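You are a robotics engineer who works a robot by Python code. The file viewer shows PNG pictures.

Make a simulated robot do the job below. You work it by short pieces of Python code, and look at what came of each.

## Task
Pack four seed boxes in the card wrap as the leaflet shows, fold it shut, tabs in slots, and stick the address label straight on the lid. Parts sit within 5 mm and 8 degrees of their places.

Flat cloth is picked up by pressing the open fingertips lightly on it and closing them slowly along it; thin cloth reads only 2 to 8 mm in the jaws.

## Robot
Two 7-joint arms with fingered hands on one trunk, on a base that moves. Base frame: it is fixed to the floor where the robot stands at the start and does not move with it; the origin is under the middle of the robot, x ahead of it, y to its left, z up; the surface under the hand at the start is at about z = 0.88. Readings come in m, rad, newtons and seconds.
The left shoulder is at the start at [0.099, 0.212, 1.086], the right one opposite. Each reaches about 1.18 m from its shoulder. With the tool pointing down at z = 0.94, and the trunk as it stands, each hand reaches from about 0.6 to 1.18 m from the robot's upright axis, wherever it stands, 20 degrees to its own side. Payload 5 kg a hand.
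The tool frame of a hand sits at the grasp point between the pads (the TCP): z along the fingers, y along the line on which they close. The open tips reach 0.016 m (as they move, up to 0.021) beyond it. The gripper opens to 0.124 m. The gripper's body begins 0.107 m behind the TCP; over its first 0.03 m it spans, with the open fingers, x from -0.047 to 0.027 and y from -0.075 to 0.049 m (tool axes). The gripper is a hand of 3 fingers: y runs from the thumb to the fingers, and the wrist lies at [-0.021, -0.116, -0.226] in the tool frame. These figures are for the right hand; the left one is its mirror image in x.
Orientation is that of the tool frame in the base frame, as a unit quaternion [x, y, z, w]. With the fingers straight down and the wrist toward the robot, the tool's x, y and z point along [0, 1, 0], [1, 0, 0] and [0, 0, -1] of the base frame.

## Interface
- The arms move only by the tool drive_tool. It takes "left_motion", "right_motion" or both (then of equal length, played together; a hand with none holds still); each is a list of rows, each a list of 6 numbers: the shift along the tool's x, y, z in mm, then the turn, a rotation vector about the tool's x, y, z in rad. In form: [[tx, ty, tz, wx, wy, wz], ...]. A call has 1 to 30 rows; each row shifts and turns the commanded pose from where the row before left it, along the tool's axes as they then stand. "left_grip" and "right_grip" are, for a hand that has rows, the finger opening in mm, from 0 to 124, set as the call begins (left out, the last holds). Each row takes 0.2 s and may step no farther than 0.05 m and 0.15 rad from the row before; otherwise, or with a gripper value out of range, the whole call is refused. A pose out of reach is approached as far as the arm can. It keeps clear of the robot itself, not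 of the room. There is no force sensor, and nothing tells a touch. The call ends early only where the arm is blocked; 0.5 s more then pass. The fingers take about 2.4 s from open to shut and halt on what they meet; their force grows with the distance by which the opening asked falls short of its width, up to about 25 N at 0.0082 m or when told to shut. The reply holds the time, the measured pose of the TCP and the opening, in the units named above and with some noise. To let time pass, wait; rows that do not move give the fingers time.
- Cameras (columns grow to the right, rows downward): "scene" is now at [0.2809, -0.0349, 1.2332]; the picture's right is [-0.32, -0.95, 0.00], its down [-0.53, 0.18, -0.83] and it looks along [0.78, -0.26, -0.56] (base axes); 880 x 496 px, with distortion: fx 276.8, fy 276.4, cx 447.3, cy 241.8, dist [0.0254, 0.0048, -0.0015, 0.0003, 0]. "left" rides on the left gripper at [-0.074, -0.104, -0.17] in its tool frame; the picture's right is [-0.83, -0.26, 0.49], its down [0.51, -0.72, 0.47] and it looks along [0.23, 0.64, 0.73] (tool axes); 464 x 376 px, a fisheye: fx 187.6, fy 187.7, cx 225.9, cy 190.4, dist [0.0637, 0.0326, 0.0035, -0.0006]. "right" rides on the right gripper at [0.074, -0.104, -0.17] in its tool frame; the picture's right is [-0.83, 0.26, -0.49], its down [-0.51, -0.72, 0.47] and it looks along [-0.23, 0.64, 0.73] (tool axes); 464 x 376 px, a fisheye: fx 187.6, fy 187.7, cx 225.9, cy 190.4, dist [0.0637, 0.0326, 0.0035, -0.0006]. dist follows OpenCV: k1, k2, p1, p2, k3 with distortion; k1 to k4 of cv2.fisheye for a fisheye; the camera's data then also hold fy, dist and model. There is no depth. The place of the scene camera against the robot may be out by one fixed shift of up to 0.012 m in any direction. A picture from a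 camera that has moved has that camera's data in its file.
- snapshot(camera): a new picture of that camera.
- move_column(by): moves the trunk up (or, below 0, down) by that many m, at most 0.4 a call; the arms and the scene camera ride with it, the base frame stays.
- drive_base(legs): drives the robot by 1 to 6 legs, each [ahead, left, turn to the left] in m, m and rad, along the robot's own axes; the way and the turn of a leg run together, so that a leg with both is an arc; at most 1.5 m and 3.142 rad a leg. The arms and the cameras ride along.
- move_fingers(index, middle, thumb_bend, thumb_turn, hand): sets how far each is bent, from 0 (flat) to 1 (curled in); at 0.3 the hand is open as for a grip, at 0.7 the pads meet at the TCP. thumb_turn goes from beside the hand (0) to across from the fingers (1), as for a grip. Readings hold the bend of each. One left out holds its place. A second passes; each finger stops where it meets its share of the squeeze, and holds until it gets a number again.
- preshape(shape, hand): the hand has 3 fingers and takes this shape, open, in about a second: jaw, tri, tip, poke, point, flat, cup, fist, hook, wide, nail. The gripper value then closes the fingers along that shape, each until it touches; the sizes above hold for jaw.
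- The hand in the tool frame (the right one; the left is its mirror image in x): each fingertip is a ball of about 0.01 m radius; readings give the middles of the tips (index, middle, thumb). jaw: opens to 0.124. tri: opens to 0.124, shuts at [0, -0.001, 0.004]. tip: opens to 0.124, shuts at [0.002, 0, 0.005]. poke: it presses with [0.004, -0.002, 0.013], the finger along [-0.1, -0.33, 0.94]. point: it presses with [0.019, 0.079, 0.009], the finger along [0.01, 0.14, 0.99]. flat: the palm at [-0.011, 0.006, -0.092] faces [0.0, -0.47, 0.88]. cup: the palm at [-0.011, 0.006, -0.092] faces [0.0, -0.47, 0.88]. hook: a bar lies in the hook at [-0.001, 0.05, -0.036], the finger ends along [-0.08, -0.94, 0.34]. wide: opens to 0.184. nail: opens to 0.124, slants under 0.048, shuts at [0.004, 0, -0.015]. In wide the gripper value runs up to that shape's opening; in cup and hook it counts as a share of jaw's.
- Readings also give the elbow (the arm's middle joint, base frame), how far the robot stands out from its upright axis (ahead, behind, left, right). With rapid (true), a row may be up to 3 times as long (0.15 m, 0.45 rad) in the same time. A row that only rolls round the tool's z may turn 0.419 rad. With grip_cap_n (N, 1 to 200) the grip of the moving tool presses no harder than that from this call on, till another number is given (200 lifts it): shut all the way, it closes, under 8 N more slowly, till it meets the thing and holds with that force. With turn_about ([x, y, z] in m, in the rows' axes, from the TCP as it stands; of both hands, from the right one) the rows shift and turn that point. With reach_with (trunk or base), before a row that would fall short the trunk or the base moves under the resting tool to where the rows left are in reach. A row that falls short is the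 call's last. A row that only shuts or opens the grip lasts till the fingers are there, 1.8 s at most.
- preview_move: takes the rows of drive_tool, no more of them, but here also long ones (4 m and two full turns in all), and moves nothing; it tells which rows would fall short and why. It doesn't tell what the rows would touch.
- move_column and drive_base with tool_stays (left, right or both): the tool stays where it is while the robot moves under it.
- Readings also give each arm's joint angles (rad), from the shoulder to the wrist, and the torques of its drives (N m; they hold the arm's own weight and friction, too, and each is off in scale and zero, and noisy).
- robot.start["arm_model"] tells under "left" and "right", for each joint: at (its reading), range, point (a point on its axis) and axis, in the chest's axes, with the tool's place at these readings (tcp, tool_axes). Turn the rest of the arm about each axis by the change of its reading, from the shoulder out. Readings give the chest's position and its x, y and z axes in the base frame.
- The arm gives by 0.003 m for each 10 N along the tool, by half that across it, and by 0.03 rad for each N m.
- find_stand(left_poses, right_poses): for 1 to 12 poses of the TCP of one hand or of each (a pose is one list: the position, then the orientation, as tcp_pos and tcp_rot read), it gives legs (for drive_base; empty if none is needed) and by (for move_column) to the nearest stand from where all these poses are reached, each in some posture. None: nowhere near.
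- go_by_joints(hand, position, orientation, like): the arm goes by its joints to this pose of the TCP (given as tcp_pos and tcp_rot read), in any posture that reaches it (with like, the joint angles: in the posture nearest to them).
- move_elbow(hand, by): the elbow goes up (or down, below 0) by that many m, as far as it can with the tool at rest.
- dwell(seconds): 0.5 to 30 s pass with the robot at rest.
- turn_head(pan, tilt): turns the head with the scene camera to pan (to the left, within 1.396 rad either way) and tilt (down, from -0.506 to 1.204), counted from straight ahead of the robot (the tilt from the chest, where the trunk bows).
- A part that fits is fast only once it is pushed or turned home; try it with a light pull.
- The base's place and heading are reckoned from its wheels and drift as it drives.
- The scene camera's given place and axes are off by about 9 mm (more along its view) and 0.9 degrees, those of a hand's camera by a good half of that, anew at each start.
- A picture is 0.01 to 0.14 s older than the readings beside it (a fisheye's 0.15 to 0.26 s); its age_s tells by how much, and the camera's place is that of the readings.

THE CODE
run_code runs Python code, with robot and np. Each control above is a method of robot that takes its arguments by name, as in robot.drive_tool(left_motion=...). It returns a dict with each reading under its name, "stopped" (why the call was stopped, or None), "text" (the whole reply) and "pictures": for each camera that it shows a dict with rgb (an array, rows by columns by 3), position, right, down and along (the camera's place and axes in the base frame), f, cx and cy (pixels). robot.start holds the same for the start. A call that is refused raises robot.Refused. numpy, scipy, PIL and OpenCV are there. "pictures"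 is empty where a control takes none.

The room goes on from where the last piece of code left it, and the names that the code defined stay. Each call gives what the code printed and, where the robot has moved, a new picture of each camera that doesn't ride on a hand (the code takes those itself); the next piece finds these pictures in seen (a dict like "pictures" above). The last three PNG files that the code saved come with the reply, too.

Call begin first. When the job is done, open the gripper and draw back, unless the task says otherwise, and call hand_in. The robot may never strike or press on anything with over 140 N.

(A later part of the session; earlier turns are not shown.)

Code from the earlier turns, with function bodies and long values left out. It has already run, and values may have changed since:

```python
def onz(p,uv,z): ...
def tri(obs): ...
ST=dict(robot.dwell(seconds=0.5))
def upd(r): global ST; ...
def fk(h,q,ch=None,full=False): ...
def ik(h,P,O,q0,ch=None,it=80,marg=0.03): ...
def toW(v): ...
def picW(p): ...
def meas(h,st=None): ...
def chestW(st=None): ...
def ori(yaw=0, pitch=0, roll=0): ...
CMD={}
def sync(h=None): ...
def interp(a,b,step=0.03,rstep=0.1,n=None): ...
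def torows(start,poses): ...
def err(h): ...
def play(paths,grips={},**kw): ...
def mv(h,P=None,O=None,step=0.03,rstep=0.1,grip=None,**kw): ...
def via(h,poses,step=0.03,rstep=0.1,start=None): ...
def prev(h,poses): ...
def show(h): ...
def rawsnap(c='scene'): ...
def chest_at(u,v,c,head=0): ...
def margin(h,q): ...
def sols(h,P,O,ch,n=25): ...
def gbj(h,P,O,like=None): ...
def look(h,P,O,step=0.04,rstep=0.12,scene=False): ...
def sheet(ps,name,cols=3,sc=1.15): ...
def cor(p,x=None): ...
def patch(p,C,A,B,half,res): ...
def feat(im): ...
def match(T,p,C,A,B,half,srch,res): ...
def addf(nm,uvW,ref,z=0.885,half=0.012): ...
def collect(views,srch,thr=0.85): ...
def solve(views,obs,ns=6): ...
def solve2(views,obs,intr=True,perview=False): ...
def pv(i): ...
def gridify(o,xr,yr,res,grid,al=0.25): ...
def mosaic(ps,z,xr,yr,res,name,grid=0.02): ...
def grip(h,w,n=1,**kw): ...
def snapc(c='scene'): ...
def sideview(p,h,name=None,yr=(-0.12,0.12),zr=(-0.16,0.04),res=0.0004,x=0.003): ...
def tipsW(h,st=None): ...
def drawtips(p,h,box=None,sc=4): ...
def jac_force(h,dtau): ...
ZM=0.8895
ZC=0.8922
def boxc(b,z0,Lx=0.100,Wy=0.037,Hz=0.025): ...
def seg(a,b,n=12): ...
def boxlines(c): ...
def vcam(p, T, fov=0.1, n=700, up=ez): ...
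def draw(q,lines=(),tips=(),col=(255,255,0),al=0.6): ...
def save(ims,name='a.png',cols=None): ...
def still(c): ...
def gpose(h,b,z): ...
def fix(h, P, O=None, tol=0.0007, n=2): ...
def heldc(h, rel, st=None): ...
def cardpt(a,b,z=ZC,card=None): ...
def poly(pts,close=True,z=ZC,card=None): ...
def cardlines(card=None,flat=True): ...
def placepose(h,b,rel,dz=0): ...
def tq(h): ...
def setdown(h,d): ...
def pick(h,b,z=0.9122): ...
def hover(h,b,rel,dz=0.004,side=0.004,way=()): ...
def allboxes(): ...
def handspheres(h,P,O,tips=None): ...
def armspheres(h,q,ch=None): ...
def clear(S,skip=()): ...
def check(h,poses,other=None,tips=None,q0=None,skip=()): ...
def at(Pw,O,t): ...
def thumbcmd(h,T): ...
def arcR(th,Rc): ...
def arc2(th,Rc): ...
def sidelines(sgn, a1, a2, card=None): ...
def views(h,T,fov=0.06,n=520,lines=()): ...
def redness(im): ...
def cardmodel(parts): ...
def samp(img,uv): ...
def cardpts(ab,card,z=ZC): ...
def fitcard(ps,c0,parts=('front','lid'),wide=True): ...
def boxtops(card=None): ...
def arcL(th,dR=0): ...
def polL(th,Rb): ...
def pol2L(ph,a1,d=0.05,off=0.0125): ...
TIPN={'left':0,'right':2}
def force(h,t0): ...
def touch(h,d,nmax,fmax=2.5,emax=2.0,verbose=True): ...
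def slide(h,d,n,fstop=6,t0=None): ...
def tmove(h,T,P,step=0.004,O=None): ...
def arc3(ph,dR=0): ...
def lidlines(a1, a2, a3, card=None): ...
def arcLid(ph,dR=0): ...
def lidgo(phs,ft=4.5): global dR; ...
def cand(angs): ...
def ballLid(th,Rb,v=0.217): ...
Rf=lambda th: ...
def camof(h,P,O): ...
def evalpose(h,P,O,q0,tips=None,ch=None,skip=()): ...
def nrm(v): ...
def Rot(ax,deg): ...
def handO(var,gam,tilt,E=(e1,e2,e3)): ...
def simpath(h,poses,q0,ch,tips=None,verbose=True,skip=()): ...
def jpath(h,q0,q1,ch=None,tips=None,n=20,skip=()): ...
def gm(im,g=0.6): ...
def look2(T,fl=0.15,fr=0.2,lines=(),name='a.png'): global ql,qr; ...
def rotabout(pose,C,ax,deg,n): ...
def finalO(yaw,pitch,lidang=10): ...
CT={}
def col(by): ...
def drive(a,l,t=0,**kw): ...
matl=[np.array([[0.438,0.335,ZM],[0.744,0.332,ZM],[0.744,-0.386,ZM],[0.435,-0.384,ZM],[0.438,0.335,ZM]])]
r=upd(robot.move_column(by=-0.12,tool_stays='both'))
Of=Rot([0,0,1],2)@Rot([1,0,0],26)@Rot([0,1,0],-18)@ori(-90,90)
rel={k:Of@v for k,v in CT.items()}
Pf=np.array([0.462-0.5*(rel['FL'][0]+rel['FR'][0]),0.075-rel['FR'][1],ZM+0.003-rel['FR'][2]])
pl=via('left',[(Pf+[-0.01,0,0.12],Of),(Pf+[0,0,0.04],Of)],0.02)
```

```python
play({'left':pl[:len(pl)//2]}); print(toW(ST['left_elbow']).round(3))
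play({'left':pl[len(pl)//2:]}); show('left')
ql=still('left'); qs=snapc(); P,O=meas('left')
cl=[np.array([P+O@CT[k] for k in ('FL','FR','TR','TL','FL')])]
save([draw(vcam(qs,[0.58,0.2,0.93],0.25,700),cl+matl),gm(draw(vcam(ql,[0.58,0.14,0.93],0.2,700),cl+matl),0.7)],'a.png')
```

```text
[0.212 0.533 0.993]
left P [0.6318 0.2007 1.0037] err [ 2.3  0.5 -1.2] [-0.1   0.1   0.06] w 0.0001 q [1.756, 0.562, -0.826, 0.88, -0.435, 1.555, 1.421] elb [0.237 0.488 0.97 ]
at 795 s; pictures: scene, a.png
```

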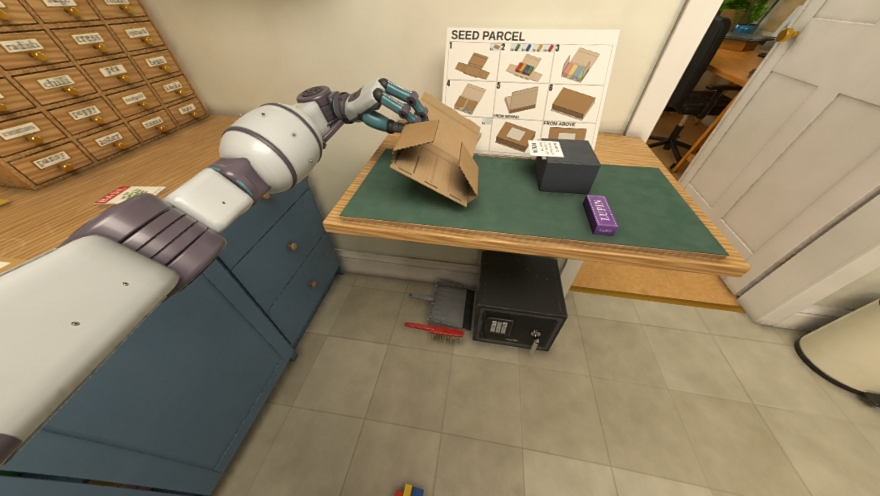

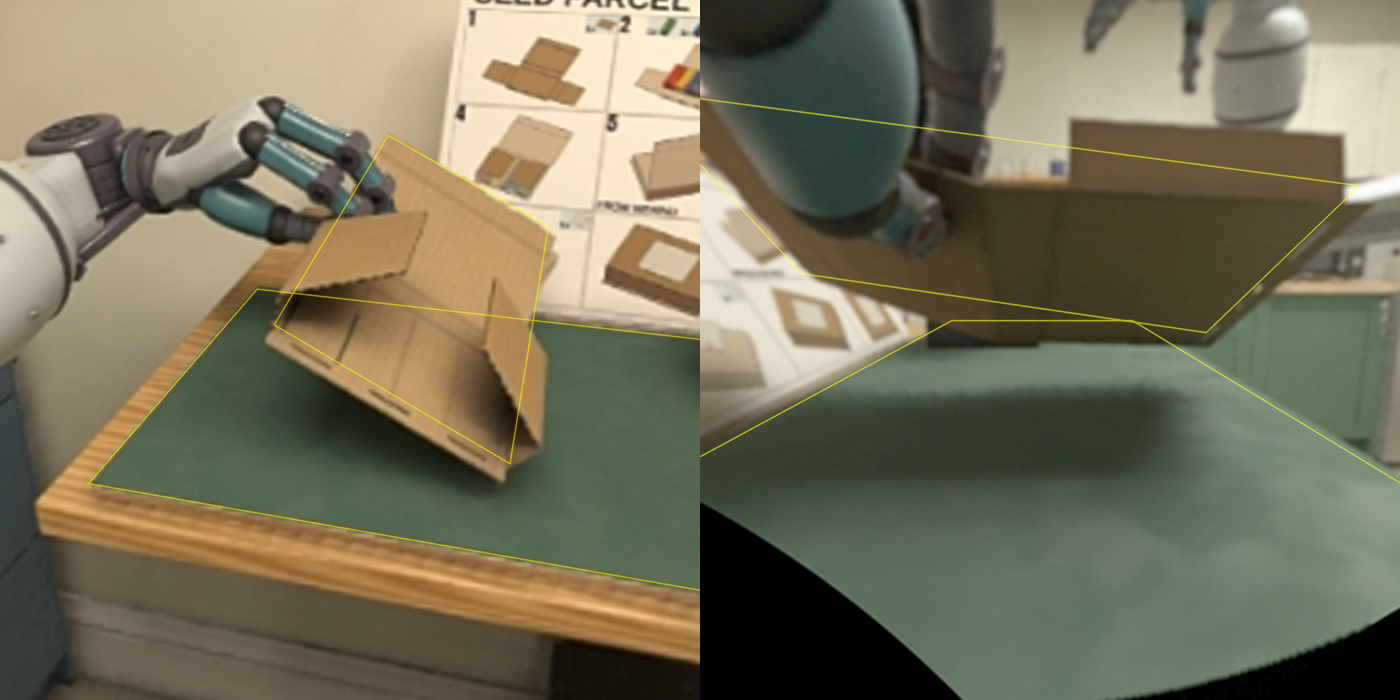

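```python
mv('left',Pf,step=0.008); mv('left',Pf+[0,0,-0.018],step=0.005)
grip('left',45); grip('left',None,2); show('left'); print(tipsW('left').round(3))
ql=still('left'); qs=snapc()
save([draw(vcam(qs,[0.58,0.2,0.93],0.25,700),matl),gm(draw(vcam(ql,[0.58,0.14,0.93],0.2,700),matl),0.7)],'a.png')
```

```text
left P [0.6325 0.1993 0.9452] err [ 3.  -1.  -1.7] [0.   0.1  0.07] w 0.045 q [1.709, 0.536, -0.834, 0.82, -0.449, 1.59, 1.342] elb [0.237 0.474 0.949]
[[0.615 0.183 0.968]
 [0.639 0.179 0.974]
 [0.643 0.211 0.916]]
at 801 s; pictures: scene, a.png
```

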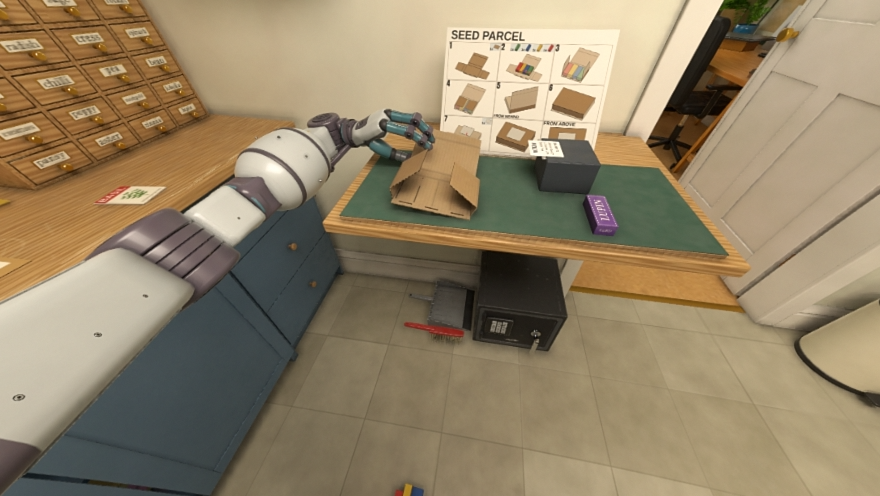

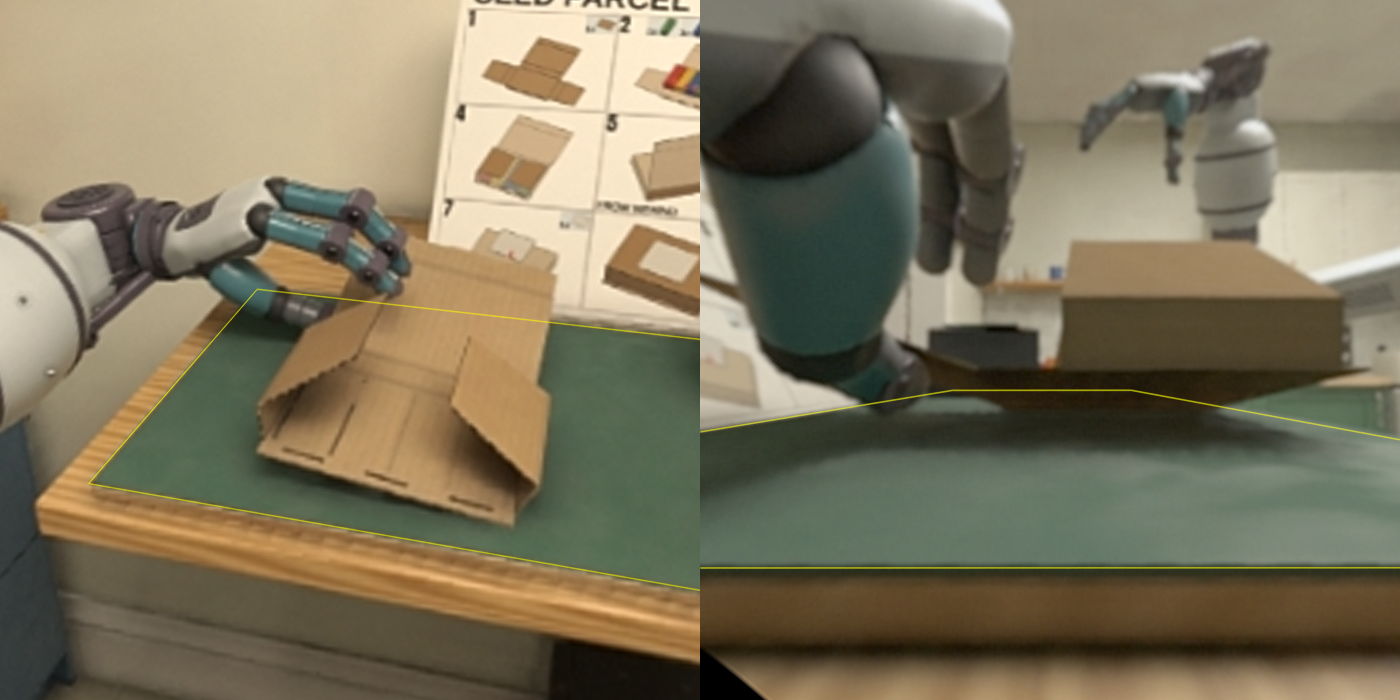

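```python
mv('left',CMD['left'][0]+[0,0.05,-0.004],step=0.008); show('left'); print(tipsW('left').round(3))
ql=still('left'); qs=snapc()
save([draw(vcam(qs,[0.58,0.2,0.93],0.25,700),matl),gm(draw(vcam(ql,[0.58,0.14,0.93],0.2,700),matl),0.7)],'a.png')
```

```text
left P [0.6313 0.2507 0.9429] err [1.8 0.5 0. ] [0.   0.1  0.07] w 0.0451 q [1.728, 0.555, -0.827, 0.73, -0.443, 1.689, 1.328] elb [0.237 0.481 0.96 ]
[[0.614 0.234 0.966]
 [0.637 0.23  0.972]
 [0.641 0.262 0.914]]
at 803 s; pictures: scene, a.png
```

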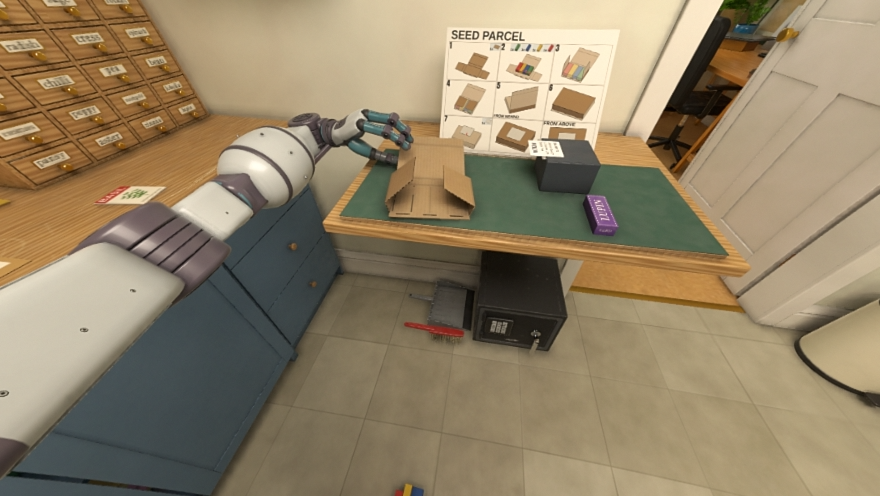

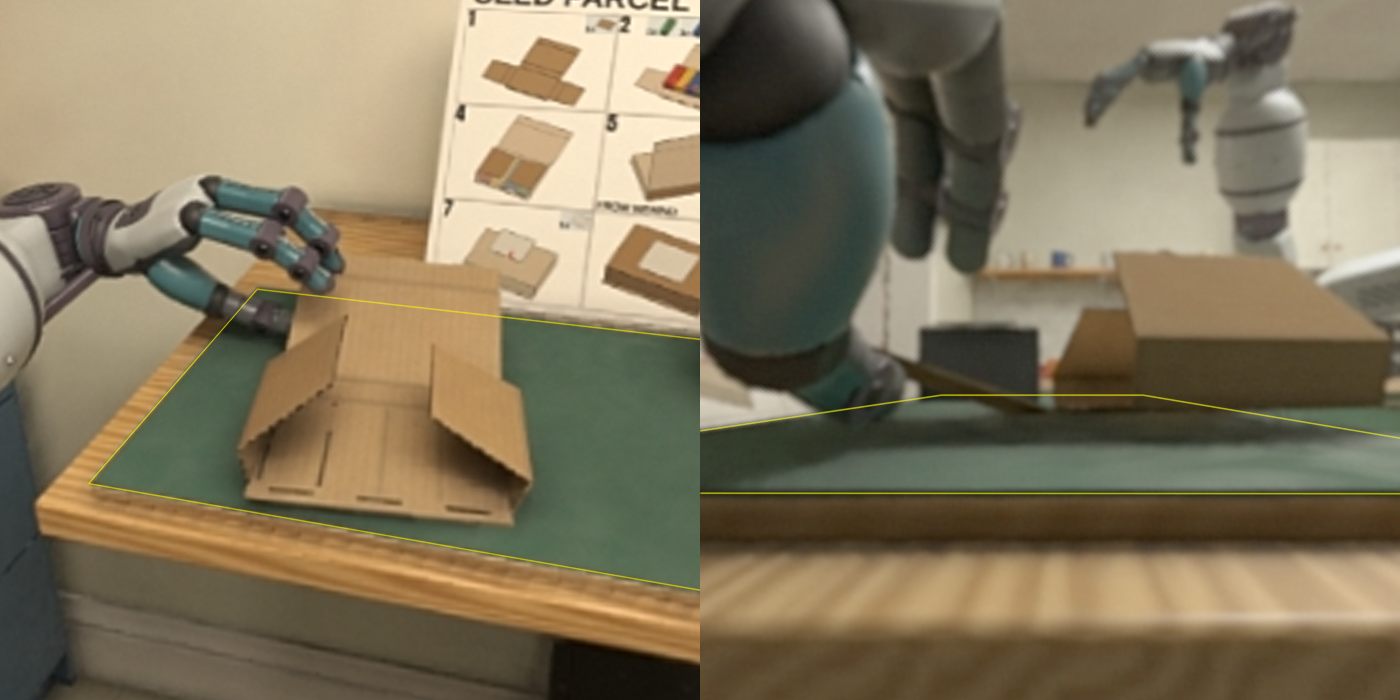

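```python
vs=vcam(qs,[0.58,0.2,0.93],0.25,700); vl=vcam(ql,[0.58,0.14,0.93],0.2,700)
print(onz(vs,[(245,497),(513,523)],ZC-0.002).round(3))
print('H2L',tri([(vs,(283,372)),(vl,(340,410))]))
save([gm(vcam(ql,[0.63,0.25,0.915],0.06,700)['rgb']),draw(vcam(qs,[0.63,0.24,0.915],0.1,700),[],['left'])],'a.png')
```

```text
[[0.449 0.233 0.89 ]
 [0.466 0.069 0.89 ]]
H2L (array([0.58415004, 0.25271433, 0.90208246]), [0.0002, 0.0002])
at 803 s; pictures: a.png
```

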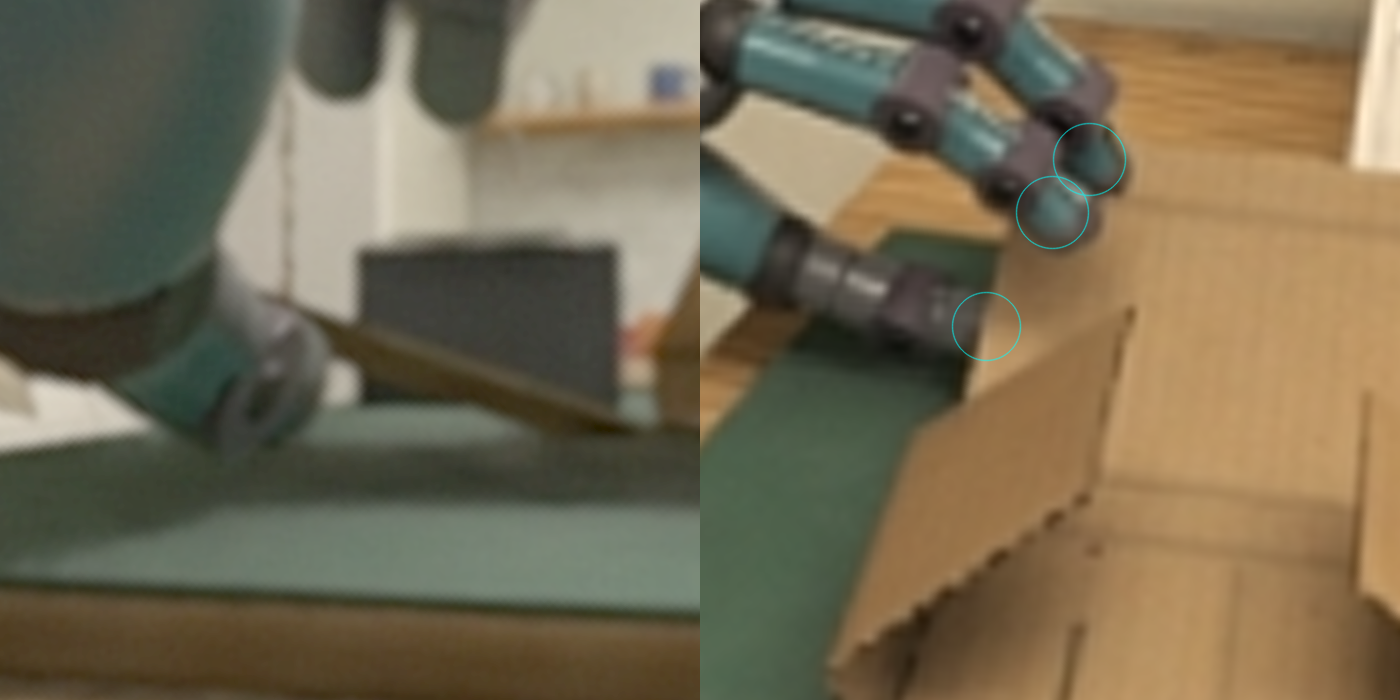

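```python
mv('left',CMD['left'][0]+[0,0.0,-0.004],step=0.008)
mv('left',CMD['left'][0]+[0,0.03,0.0],step=0.03); show('left'); print(tipsW('left').round(3))
ql=still('left'); qs=snapc()
save([draw(vcam(qs,[0.58,0.2,0.93],0.25,700),matl),gm(draw(vcam(ql,[0.58,0.14,0.93],0.2,700),matl),0.7)],'a.png')
```

```text
left P [0.6317 0.2804 0.9397] err [2.2 0.1 0.8] [-0.06 -0.02  0.3 ] w 0.0451 q [1.747, 0.557, -0.826, 0.649, -0.445, 1.759, 1.314] elb [0.241 0.485 0.967]
[[0.615 0.264 0.962]
 [0.638 0.26  0.969]
 [0.642 0.292 0.91 ]]
at 805 s; pictures: scene, a.png
```

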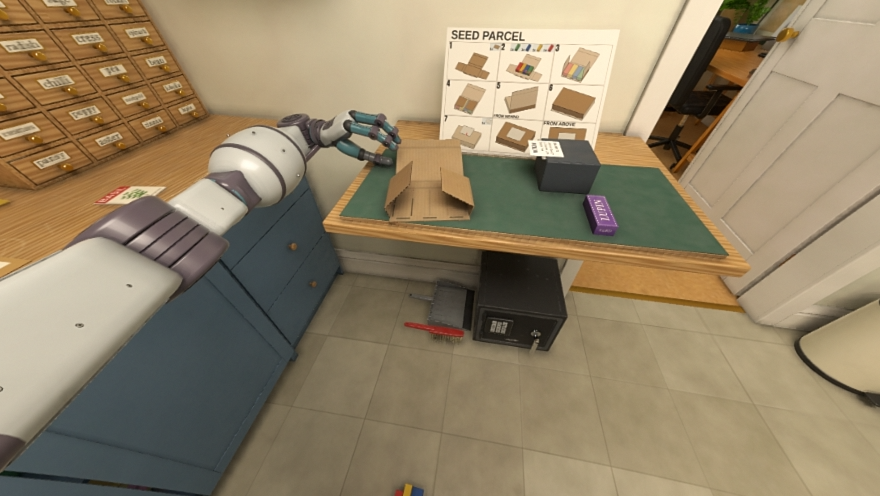

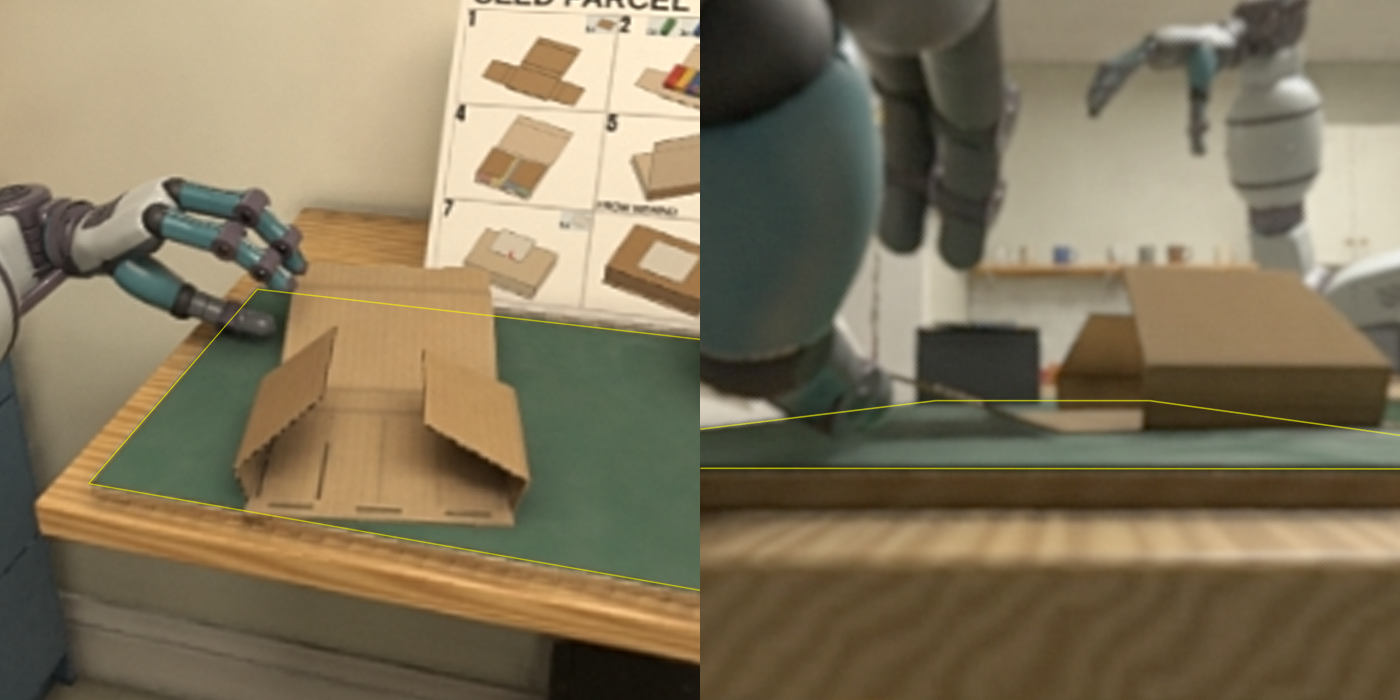

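```python
P,O=CMD['left']
pl=via('left',[(P+[0,0.01,0.01],O),(P+[-0.02,0.0,0.12],O),([0.52,0.18,1.12],ori(-30,20))],0.025)
check('left',pl); play({'left':pl}); show('left')
r=upd(robot.move_column(by=0.117,tool_stays='both')); sync('left'); sync('right'); print(r['stopped'],chestW()[0],r['trunk travel left (down, up)'])
```

```text
left ikerr 0.0822 margin 0.00 {'table': 0.019, 'counter': 0.041, 'arm_counter': 0.014, 'arm_cab': 0.054} q [ 2.97  0.91 -2.28  1.82 -0.93  0.43  3.  ]
left P [0.5218 0.1789 1.1198] err [ 1.8 -1.1 -0.2] [-0.36  0.09  0.22] w 0.0449 q [1.539, 0.051, 0.051, 2.007, -2.615, 1.981, 3.019] elb [0.248 0.278 0.864]
None [-0.19260957  0.04305872  1.2402    ] [-0.425, 0.138]
at 814 s; pictures: scene
```

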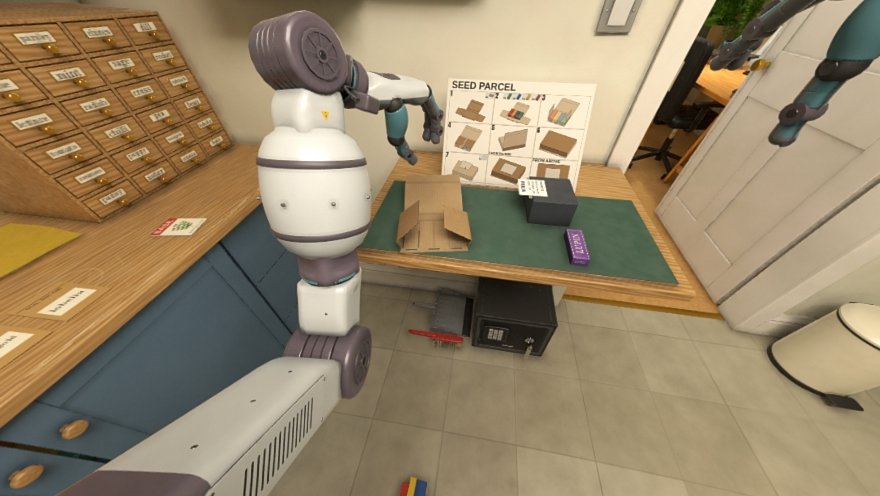

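```python
show('left'); show('right')
ch=chestW(); q0=np.array(ST['left_joint angles'])
Pt=np.array([0.42,0.2,1.15]); Ot=ori(-10,25)
qt,e=ik('left',Pt,Ot,[1.4,0.85,-0.66,1.55,0.8,-1.49,-0.6],ch); print(qt.round(2),e)
for t in np.linspace(0,1,9):
    P,O,pts,_=fk('left',q0+(qt-q0)*t,ch,True); print(P.round(2),pts[3].round(2),pts[5].round(2))
jpath('left',q0,qt)
```

```text
left P [0.5225 0.1797 1.1189] err [0. 0. 0.] [0. 0. 0.] w 0.0449 q [1.21, 0.044, 0.056, 2.019, -2.642, 1.806, 2.916] elb [0.169 0.274 0.898]
right P [ 0.4497 -0.2812  1.25  ] err [0. 0. 0.] [0. 0. 0.] w 0.1204 q [1.428, 0.944, -0.248, 2.117, 1.016, -1.588, 0.485] elb [ 0.076 -0.548  1.087]
[ 1.27  0.68 -0.4   2.39  0.58 -1.67  0.68] 8.632356914973806e-06
[0.52 0.18 1.12] [0.17 0.28 0.9 ] [0.37 0.29 1.29]
[0.52 0.11 1.23] [0.17 0.31 0.9 ] [0.35 0.29 1.3 ]
[0.46 0.07 1.36] [0.17 0.35 0.91] [0.34 0.28 1.31]
[0.39 0.08 1.46] [0.17 0.38 0.92] [0.32 0.28 1.32]
[0.37 0.14 1.53] [0.16 0.42 0.93] [0.3  0.27 1.32]
[0.41 0.19 1.53] [0.15 0.45 0.94] [0.28 0.27 1.32]
[0.47 0.2  1.45] [0.14 0.48 0.95] [0.26 0.26 1.32]
[0.49 0.19 1.31] [0.13 0.51 0.97] [0.24 0.26 1.31]
[0.42 0.2  1.15] [0.12 0.54 0.98] [0.23 0.26 1.31]
{'table': 0.137, 'counter': 0.043, 'cab': 0.085}
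at 814 s; pictures: none, as the robot has not moved
```

```python
Pt=np.array([0.50,0.2,1.12]); Ot=ori(-10,22)
qt,e=ik('left',Pt,Ot,qt,ch); print(qt.round(2),e); jpath('left',q0,qt)
for t in (0.33,0.66,1.0):
    q=q0+(qt-q0)*t; P,O=fk('left',q,ch)
    gbj('left',P,O,q); show('left')
```

```text
[ 1.3   0.63 -0.46  2.18  0.55 -1.56  0.6 ] 0.0001171880885185391
{'table': 0.137, 'counter': 0.059, 'cab': 0.1}
left P [0.4453 0.0582 1.4058] err [-1.3 -0.3 -0.3] [ 0.2  -0.1  -0.04] w 0.0449 q [2.187, 1.016, -1.545, 2.066, -1.677, -0.501, 2.793] elb [0.108 0.641 1.269]
left P [0.5002 0.1841 1.4834] err [-0.1  0.5 -0.1] [ 0.06 -0.17  0.37] w 0.045 q [-0.328, 2.278, 0.822, 2.121, -0.768, -1.419, 2.73] elb [0.084 0.6   1.438]
left P [0.5019 0.2002 1.1207] err [2.  0.2 0.7] [-0.17 -0.28  0.18] w 0.045 q [1.719, 0.956, -1.033, 2.176, 0.702, -1.283, 0.983] elb [0.115 0.627 1.144]
at 835 s; pictures: scene
```

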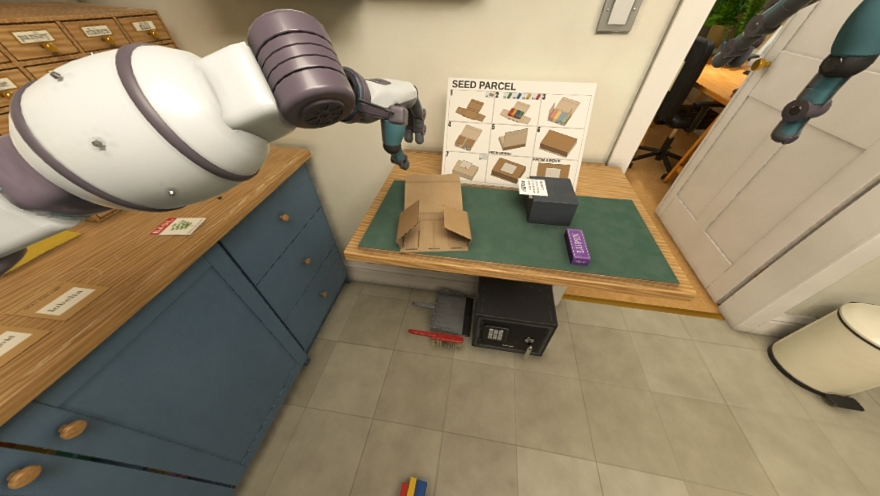

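```python
def chk(h,poses,tips=None,skip=(),other=None):
    q=np.array(ST[h+'_joint angles']); res={}; mm=9; em=0; ch=chestW()
    oh='left' if h=='right' else 'right'
    for i,(P,O) in enumerate(poses):
        So=other(i) if callable(other) else (other if other is not None else np.vstack([handspheres(oh,*meas(oh)),armspheres(oh,ST[oh+'_joint angles'])]))
        q,e=ik(h,np.asarray(P,float),O,q,ch,marg=0.0); mm=min(mm,margin(h,q)); em=max(em,e)
        Sh=handspheres(h,np.asarray(P,float),O,tips); Sa=armspheres(h,q)
        for k,v in clear(Sh,skip).items(): res[k]=min(res.get(k,9),v)
        for k,v in clear(Sa).items(): res['arm_'+k]=min(res.get('arm_'+k,9),v)
        S=np.vstack([Sh,Sa]); res['other']=min(res.get('other',9),(np.linalg.norm(S[:,None,:3]-So[None,:,:3],axis=2)-S[:,None,3]-So[None,:,3]).min())
    return em,mm,res,q
def go(h,wps,step=0.03,rstep=0.1,tips=None,skip=(),cmin=0.003,grip=None,dry=False,**kw):
    poses=via(h,wps,step,rstep); em,mm,res,q=chk(h,poses,tips,skip)
    ok=em<0.002 and mm>0.03 and min(res.values())>cmin
    print(h,'OK' if ok else 'REFUSED','ik %.4f marg %.2f'%(em,mm),{k:round(float(v),3) for k,v in res.items() if v<0.04},np.round(q,2))
    if dry: return ok
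    if not ok: raise RuntimeError('gate')
    r=play({h:poses},{h:grip},**kw)
    if not r: raise RuntimeError('stopped')
    return r
go('left',[([0.50,0.13,1.04],ori(-5,15))],grip=110)
ql=still('left'); qs=snapc()
CARD=fitcard([ql,qs],[0.515,0.158,10],parts=('front',)); print(CARD)
T=cardpt(0.03,0,0.91)
L=cardlines(CARD,False)+sidelines(1,70,140)+sidelines(-1,72,148)+lidlines(0,17,17)
save([draw(vcam(x,T,0.17,700),L) for x in (ql,qs)],'a.png')
```

```text
left OK ik 0.0000 marg 0.35 {} [ 1.69  0.77 -1.13  2.12  0.6  -1.46  1.11]
[0.5118, 0.1615, 10.6297]
at 837 s; pictures: scene, a.png
```

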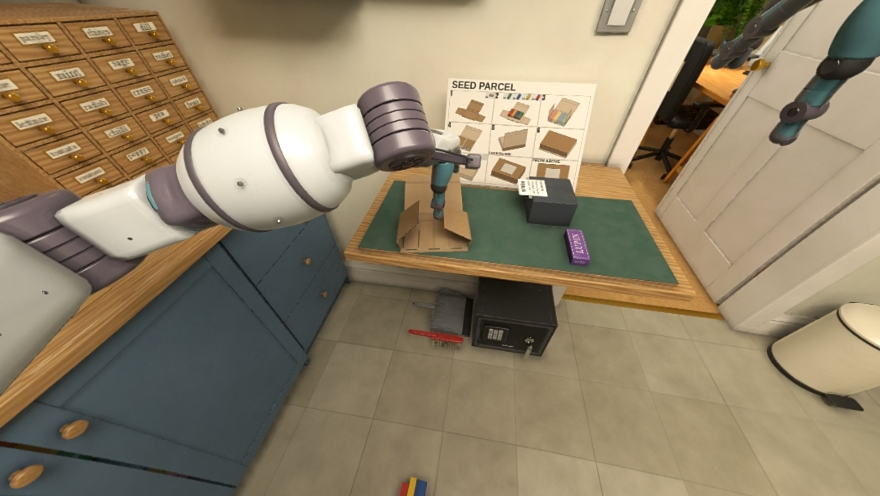

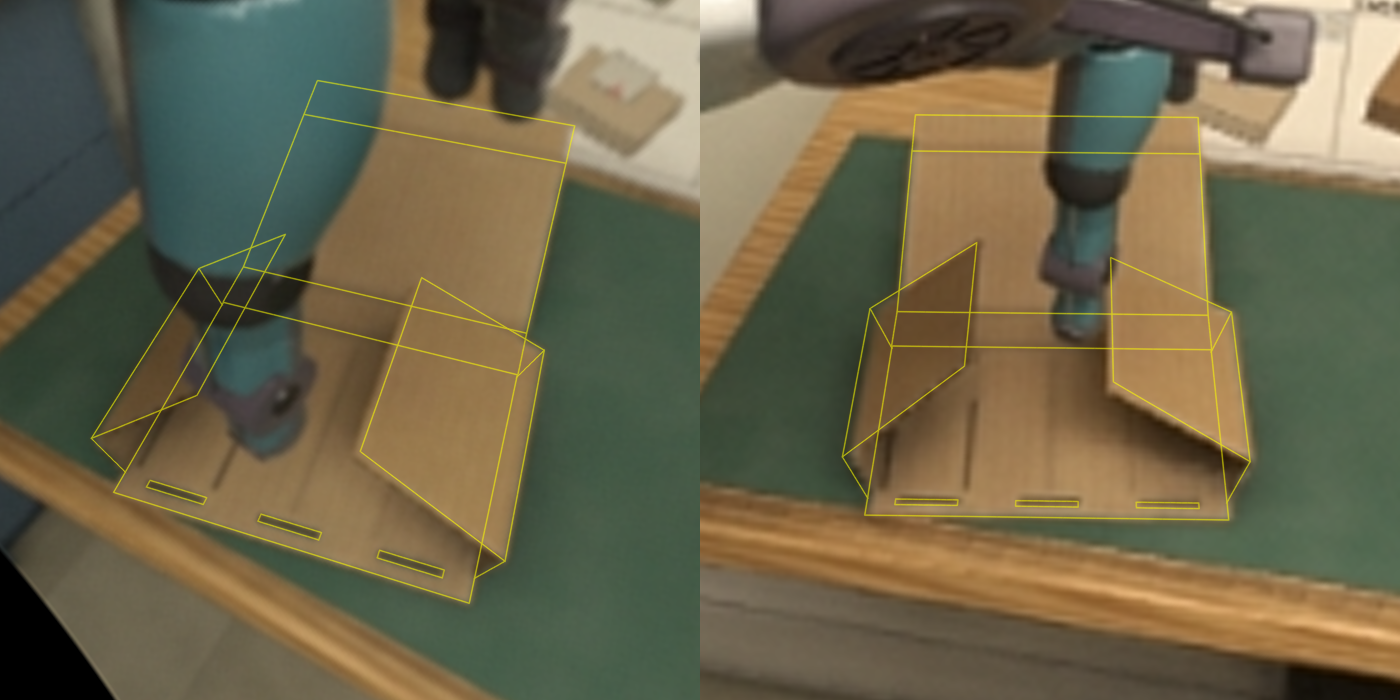

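```python
def panels(card,L=(70,140),Rr=(72,149),lid=(0,17,17)):
    # dict name -> 4 corners
    out={}
    for sgn,(a1,a2),nm in ((1,L,'L'),(-1,Rr,'R')):
        t1,t2=np.radians([a1,a2]); b0=0.0805; b1=b0+0.027*np.cos(t1); z1=ZC+0.027*np.sin(t1); b2=b1+0.0715*np.cos(t2); z2=z1+0.0715*np.sin(t2)
        out[nm+'w']=[(-0.055,sgn*b0,ZC),(0.052,sgn*b0,ZC),(0.052,sgn*b1,z1),(-0.055,sgn*b1,z1)]
        out[nm+'f']=[(-0.055,sgn*b1,z1),(0.052,sgn*b1,z1),(0.044,sgn*b2,z2),(-0.047,sgn*b2,z2)]
    a,z=0.054,ZC
    for nm,L_,t in zip(('back','lid','front'),(0.0285,0.111,0.03),lid):
        a2,z2=a+L_*np.cos(np.radians(t)),z+L_*np.sin(np.radians(t))
        out[nm]=[(a,0.081,z),(a,-0.081,z),(a2,-0.081,z2),(a2,0.081,z2)]; a,z=a2,z2
    res={}
    for k,c in out.items():
        c=np.array([cardpt(*p,card=card) for p in c]); s,t=np.meshgrid(np.linspace(0,1,30),np.linspace(0,1,30)); s=s.ravel()[:,None]; t=t.ravel()[:,None]
        res[k]=(c[0]*(1-s)+c[1]*s)*(1-t)+(c[3]*(1-s)+c[2]*s)*t
    return res
def pclear(h,poses,pan,tips=None):
    res={}
    for P,O in poses:
        S=handspheres(h,np.asarray(P,float),O,tips)
        for k,X in pan.items(): res[k]=min(res.get(k,9),(np.linalg.norm(S[:,None,:3]-X[None],axis=2)-S[:,None,3]).min())
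    print('  panels',{k:round(float(v),3) for k,v in res.items() if v<0.03}); return res
TC={'left':[[-0.008,0.014,0.005],[0.016,0.014,0.005],[0,-0.0144,0.0036]],'right':[[0.008,0.014,0.005],[-0.016,0.014,0.005],[0,-0.0144,0.0036]]}
TI=np.array(TC['left'][0])
Op=ori(-5,15)
s0=cardpt(0.165,0.081+0.025,ZC+0.021); s1=cardpt(0.165,0.081+0.011,ZC+0.021,card=[0.512,0.157,0.5])
print(s0,s1)
wp=[at(s0+[0,0,0.1],Op,TI),at(s0,Op,TI)]
go('left',wp,tips=TC['left'],dry=True); pclear('left',via('left',wp),panels(CARD),TC['left'])
pclear('left',[at(s1,Op,TI)],panels([0.512,0.157,0.5]),TC['left'])
```

```text
[0.65441573 0.29611706 0.9132    ] [0.67619088 0.25043638 0.9132    ]
left OK ik 0.0000 marg 0.43 {'table': 0.007} [ 1.55  0.9  -1.14  1.69  0.65 -0.93  0.83]
  panels {'lid': 0.014, 'front': 0.019}
  panels {'lid': 0.001, 'front': 0.01}
at 837 s; pictures: none, as the robot has not moved
```

```python
grip('left',10,grip_cap_n=200)
go('left',wp,tips=TC['left'],step=0.02); print(ST['left_fingertips'],tipsW('left').round(3))
go('left',[at(s1,Op,TI)],tips=TC['left'],step=0.005)
go('left',[at(s1+[0,0.02,0],Op,TI)],tips=TC['left'],step=0.01)
ql=still('left'); qs=snapc()
CARD=fitcard([qs],[0.513,0.156,1],parts=('front',)); print(CARD)
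def cardview(L=(70,140),Rr=(72,149),lid=(0,17,17),cams=None,fov=0.17,T=None,extra=[],tips=(),name='a.png',n=700):
    T=cardpt(0.03,0,0.91) if T is None else T
    Ls=cardlines(CARD,False)+sidelines(1,*L)+sidelines(-1,*Rr)+lidlines(*lid)+extra
    save([draw(vcam(x,T,fov,n),Ls,tips) for x in cams],name,min(len(cams),3))
cardview(cams=(ql,qs))
```

```text
left OK ik 0.0000 marg 0.42 {'table': 0.007} [ 1.55  0.9  -1.14  1.69  0.65 -0.93  0.83]
[[-0.0095, 0.0149, 0.0048], [0.0163, 0.0139, 0.0048], [-0.0008, -0.0163, 0.0028]] [[0.655 0.295 0.915]
 [0.657 0.321 0.914]
 [0.626 0.307 0.908]]
left OK ik 0.0000 marg 0.83 {'table': 0.007} [ 1.57  0.8  -1.15  1.64  0.61 -0.97  0.85]
left OK ik 0.0001 marg 0.88 {'table': 0.007} [ 1.56  0.83 -1.13  1.63  0.63 -0.95  0.82]
[0.5116, 0.1569, -0.3064]
at 848 s; pictures: scene, a.png
```

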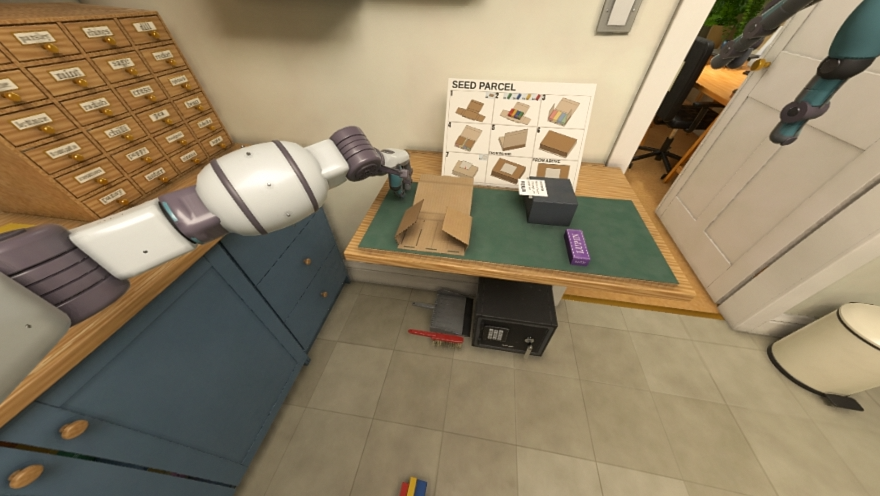

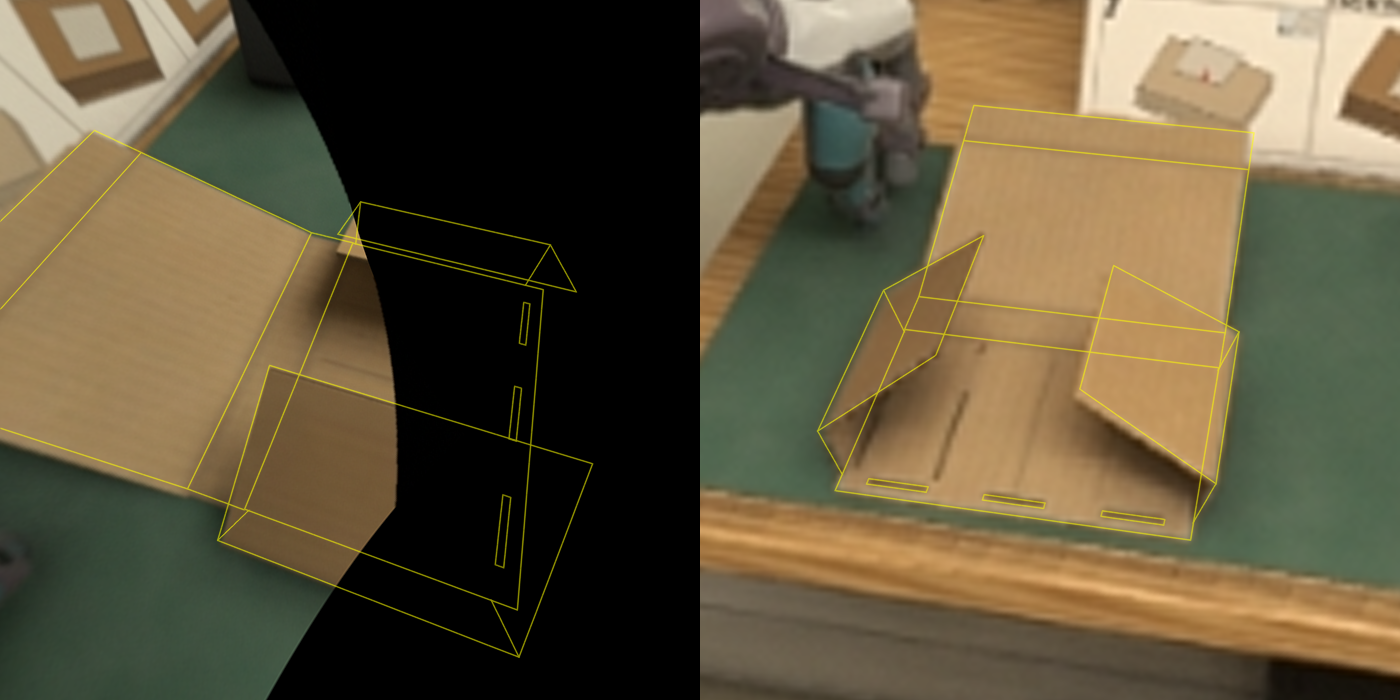

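```python
TL=np.array([0,-0.0160,0.003])
def other_at(h,P,O,tips,q0=None):
    q,e=ik(h,np.asarray(P,float),O,q0 if q0 is not None else ST[h+'_joint angles'],chestW(),marg=0.0)
    return np.vstack([handspheres(h,np.asarray(P,float),O,tips),armspheres(h,q)]),q,e
pan=panels(CARD)
for yaw,pit,rol in ((80,22,12),(65,25,12),(90,20,10)):
    Oh=ori(yaw,pit,rol); Hh=cardpt(0.071,-0.025,ZC+0.0105)
    wph=[([0.5,-0.1,1.15],ori(45,20)),at(Hh+[0,0,0.1],Oh,TL),at(Hh,Oh,TL)]
    print(yaw,pit,rol)
    em,mm,res,qh=chk('right',via('right',wph),TC['right'],skip=('table',),other=np.array([[0,0,5,0.1]])); print(round(em,4),round(mm,2),{k:round(float(v),3) for k,v in res.items() if v<0.05},qh.round(2))
    pclear('right',via('right',wph[1:],start=wph[1]),pan,TC['right'])
    So,_,_=other_at('right',*wph[-1],TC['right'],qh)
    for yl,pl_ in ((0,15),(-15,15),(10,15)):
        Op=ori(yl,pl_); S0=cardpt(-0.012,0.0,ZC+0.04)
        wpl=[(CMD['left'][0]+[0,0,0.12],CMD['left'][1]),(S0+[0,0,0.1],Op),(S0,Op),(cardpt(-0.012,0.12,ZC+0.04),Op)]
        em,mm,res,ql_=chk('left',via('left',wpl),TC['left'],skip=('table',),other=So); print('   L',yl,round(em,4),round(mm,2),{k:round(float(v),3) for k,v in res.items() if v<0.05},end='')
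        pclear('left',via('left',wpl[1:3],start=wpl[1]),pan,TC['left'])
```

```text
80 22 12
0.0 0.4 {'label': 0.039, 'arm_table': 0.044, 'arm_disp': 0.022, 'arm_label': 0.034, 'arm_lupin': 0.022} [ 1.43  0.18 -0.63  1.11  1.55 -1.33 -0.87]
  panels {'Lf': 0.027, 'Rw': 0.019, 'Rf': 0.009, 'back': -0.0, 'lid': 0.003}
   L 0 0.0 0.38 {'other': 0.032}  panels {'Lf': 0.008, 'Rf': 0.009}
   L -15 0.0 0.4 {'other': 0.03}  panels {'Lf': 0.013, 'Rf': 0.002}
   L 10 0.0 0.34 {'other': 0.032}  panels {'Lf': 0.004, 'Rf': 0.006}
65 25 12
0.0 0.4 {'disp': 0.044, 'label': 0.037, 'arm_table': 0.021, 'arm_disp': 0.041, 'arm_label': 0.044, 'arm_lupin': 0.01} [ 1.31  0.24 -0.61  1.33  1.4  -1.12 -0.62]
  panels {'Rw': 0.012, 'Rf': -0.003, 'back': -0.0, 'lid': 0.002}
   L 0 0.0 0.38 {'other': 0.031}  panels {'Lf': 0.008, 'Rf': 0.009}
   L -15 0.0 0.4 {'other': 0.03}  panels {'Lf': 0.013, 'Rf': 0.002}
   L 10 0.0 0.34 {'other': 0.034}  panels {'Lf': 0.004, 'Rf': 0.006}
90 20 10
0.0 0.4 {'label': 0.05, 'arm_disp': 0.023, 'arm_label': 0.029, 'arm_lupin': 0.042} [ 1.5   0.14 -0.67  1.    1.59 -1.45 -1.02]
  panels {'Lf': 0.019, 'Rw': 0.025, 'Rf': 0.015, 'back': -0.0, 'lid': 0.004}
   L 0 0.0 0.38 {'other': 0.025}  panels {'Lf': 0.008, 'Rf': 0.009}
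   L -15 0.0 0.4 {'other': 0.022}  panels {'Lf': 0.013, 'Rf': 0.002}
   L 10 0.0 0.34 {'other': 0.025}  panels {'Lf': 0.004, 'Rf': 0.006}
at 848 s; pictures: none, as the robot has not moved
```

```python
Op=ori(0,15); S0=cardpt(-0.014,0.001,ZC+0.04)
go('left',[(CMD['left'][0]+[0,0,0.13],CMD['left'][1]),(S0+[-0.02,0.06,0.11],Op)],tips=TC['left'])
Oh=ori(86,18,10); Hh=cardpt(0.071,-0.025,ZC+0.0105)
grip('right',10,grip_cap_n=200)
go('right',[([0.52,-0.1,1.15],ori(45,20)),at(Hh+[0,0,0.09],Oh,TL)],tips=TC['right'])
show('right'); print(ST['right_fingertips'])
ql=still('left'); qr=snapc('right'); qs=snapc()
cardview(cams=(ql,qr,qs),tips=['right'],n=560)
```

```text
left OK ik 0.0000 marg 0.31 {'table': 0.033} [ 1.66  0.95 -1.1   2.2   0.63 -1.43  1.14]
right OK ik 0.0000 marg 0.40 {} [ 1.57  0.16 -0.66  1.11  1.56 -1.46 -0.81]
right P [0.5853 0.1463 1.0028] err [1.3 0.5 2.3] [ 0.36  0.17 -0.04] w 0.0098 q [1.569, 0.154, -0.642, 1.101, 1.555, -1.471, -0.812] elb [ 0.255 -0.222  1.031]
[[0.0086, 0.015, 0.0045], [-0.0136, 0.0137, 0.0046], [0.0002, -0.0156, 0.0043]]
at 858 s; pictures: scene, a.png
```

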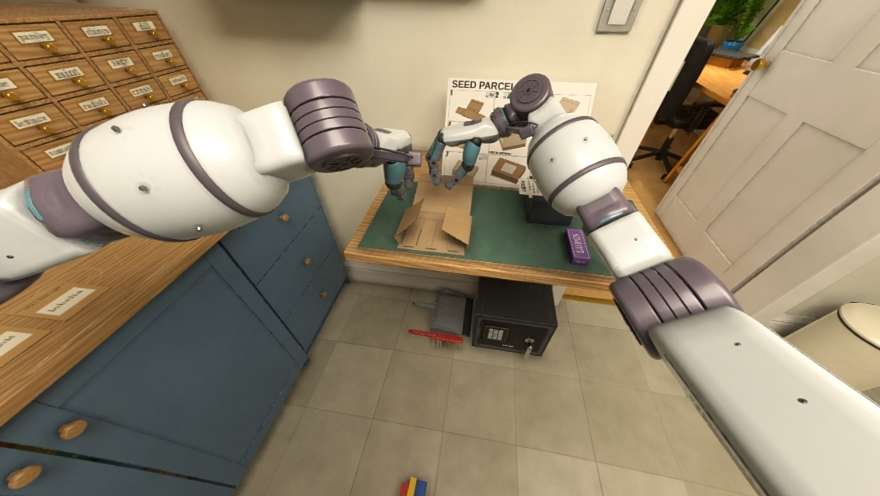

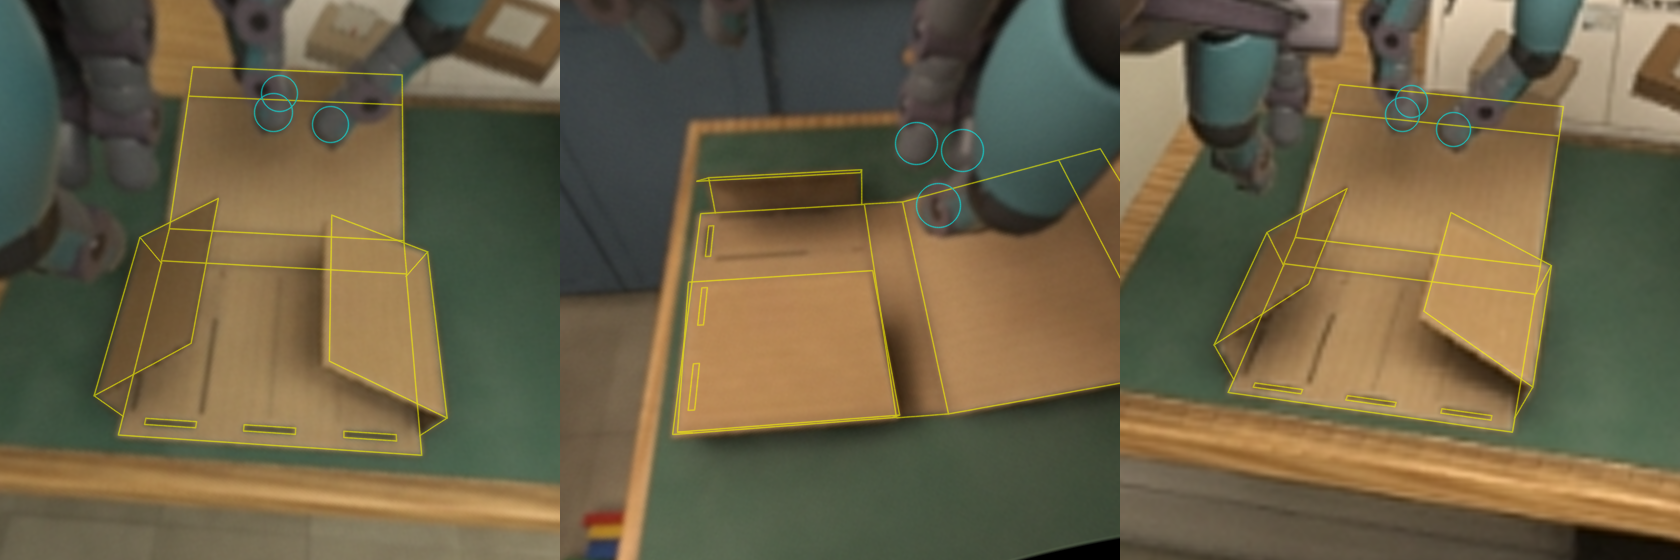

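```python
r=upd(robot.move_elbow(hand='right',by=0.09)); show('right')
TIPN['right']=2; TIPN['left']=0
TL=np.array([0,-0.0156,0.0043])
go('right',[at(Hh+[0,0,0.010],Oh,TL)],step=0.015,tips=TC['right'])
print(tipsW('right').round(4)); show('right')
touch('right',[0,0,-0.002],8,fmax=2.5)
show('right')
```

```text
right P [0.5853 0.147  1.0037] err [1.4 1.2 3.2] [ 0.15  0.03 -0.05] w 0.0098 q [1.784, 0.321, -1.166, 1.101, 2.025, -1.189, -0.876] elb [ 0.275 -0.29   1.118]
right OK ik 0.0001 marg 0.71 {'table': 0.013} [ 1.7   0.31 -1.18  1.06  2.01 -1.15 -0.97]
[[0.5762 0.1612 0.9262]
 [0.5979 0.1596 0.922 ]
 [0.5824 0.132  0.9154]]
right P [0.5843 0.1454 0.9243] err [0.2 0.4 2.8] [ 0.26  0.05 -0.06] w 0.0098 q [1.696, 0.304, -1.166, 1.056, 2.0, -1.155, -0.969] elb [ 0.266 -0.282  1.082]
[0.5821 0.1334 0.9118] e [-0.2  0.7  0.1] F [ 0.9  0.5 -0.5] [0.67, 0.67, 0.67, 1.0]
[0.5827 0.1328 0.9098] e [0.4 0.1 0.1] F [0.1 0.3 0.3] [0.67, 0.67, 0.67, 1.0]
[0.5825 0.1335 0.9066] e [ 0.2  0.8 -1.1] F [-0.2  0.4 -0.3] [0.67, 0.67, 0.67, 1.0]
[0.582  0.1323 0.9064] e [-0.3 -0.4  0.7] F [0.4 0.  2.1] [0.67, 0.67, 0.67, 1.0]
[0.582  0.1322 0.9058] e [-0.4 -0.6  2.5] F [0.3 0.  4. ] [0.67, 0.67, 0.67, 1.0]
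right P [0.5839 0.1455 0.9151] err [-0.3  0.5  5.6] [ 0.15  0.03 -0.05] w 0.0097 q [1.684, 0.3, -1.164, 1.051, 1.995, -1.152, -0.979] elb [ 0.263 -0.281  1.073]
at 865 s; pictures: scene
```

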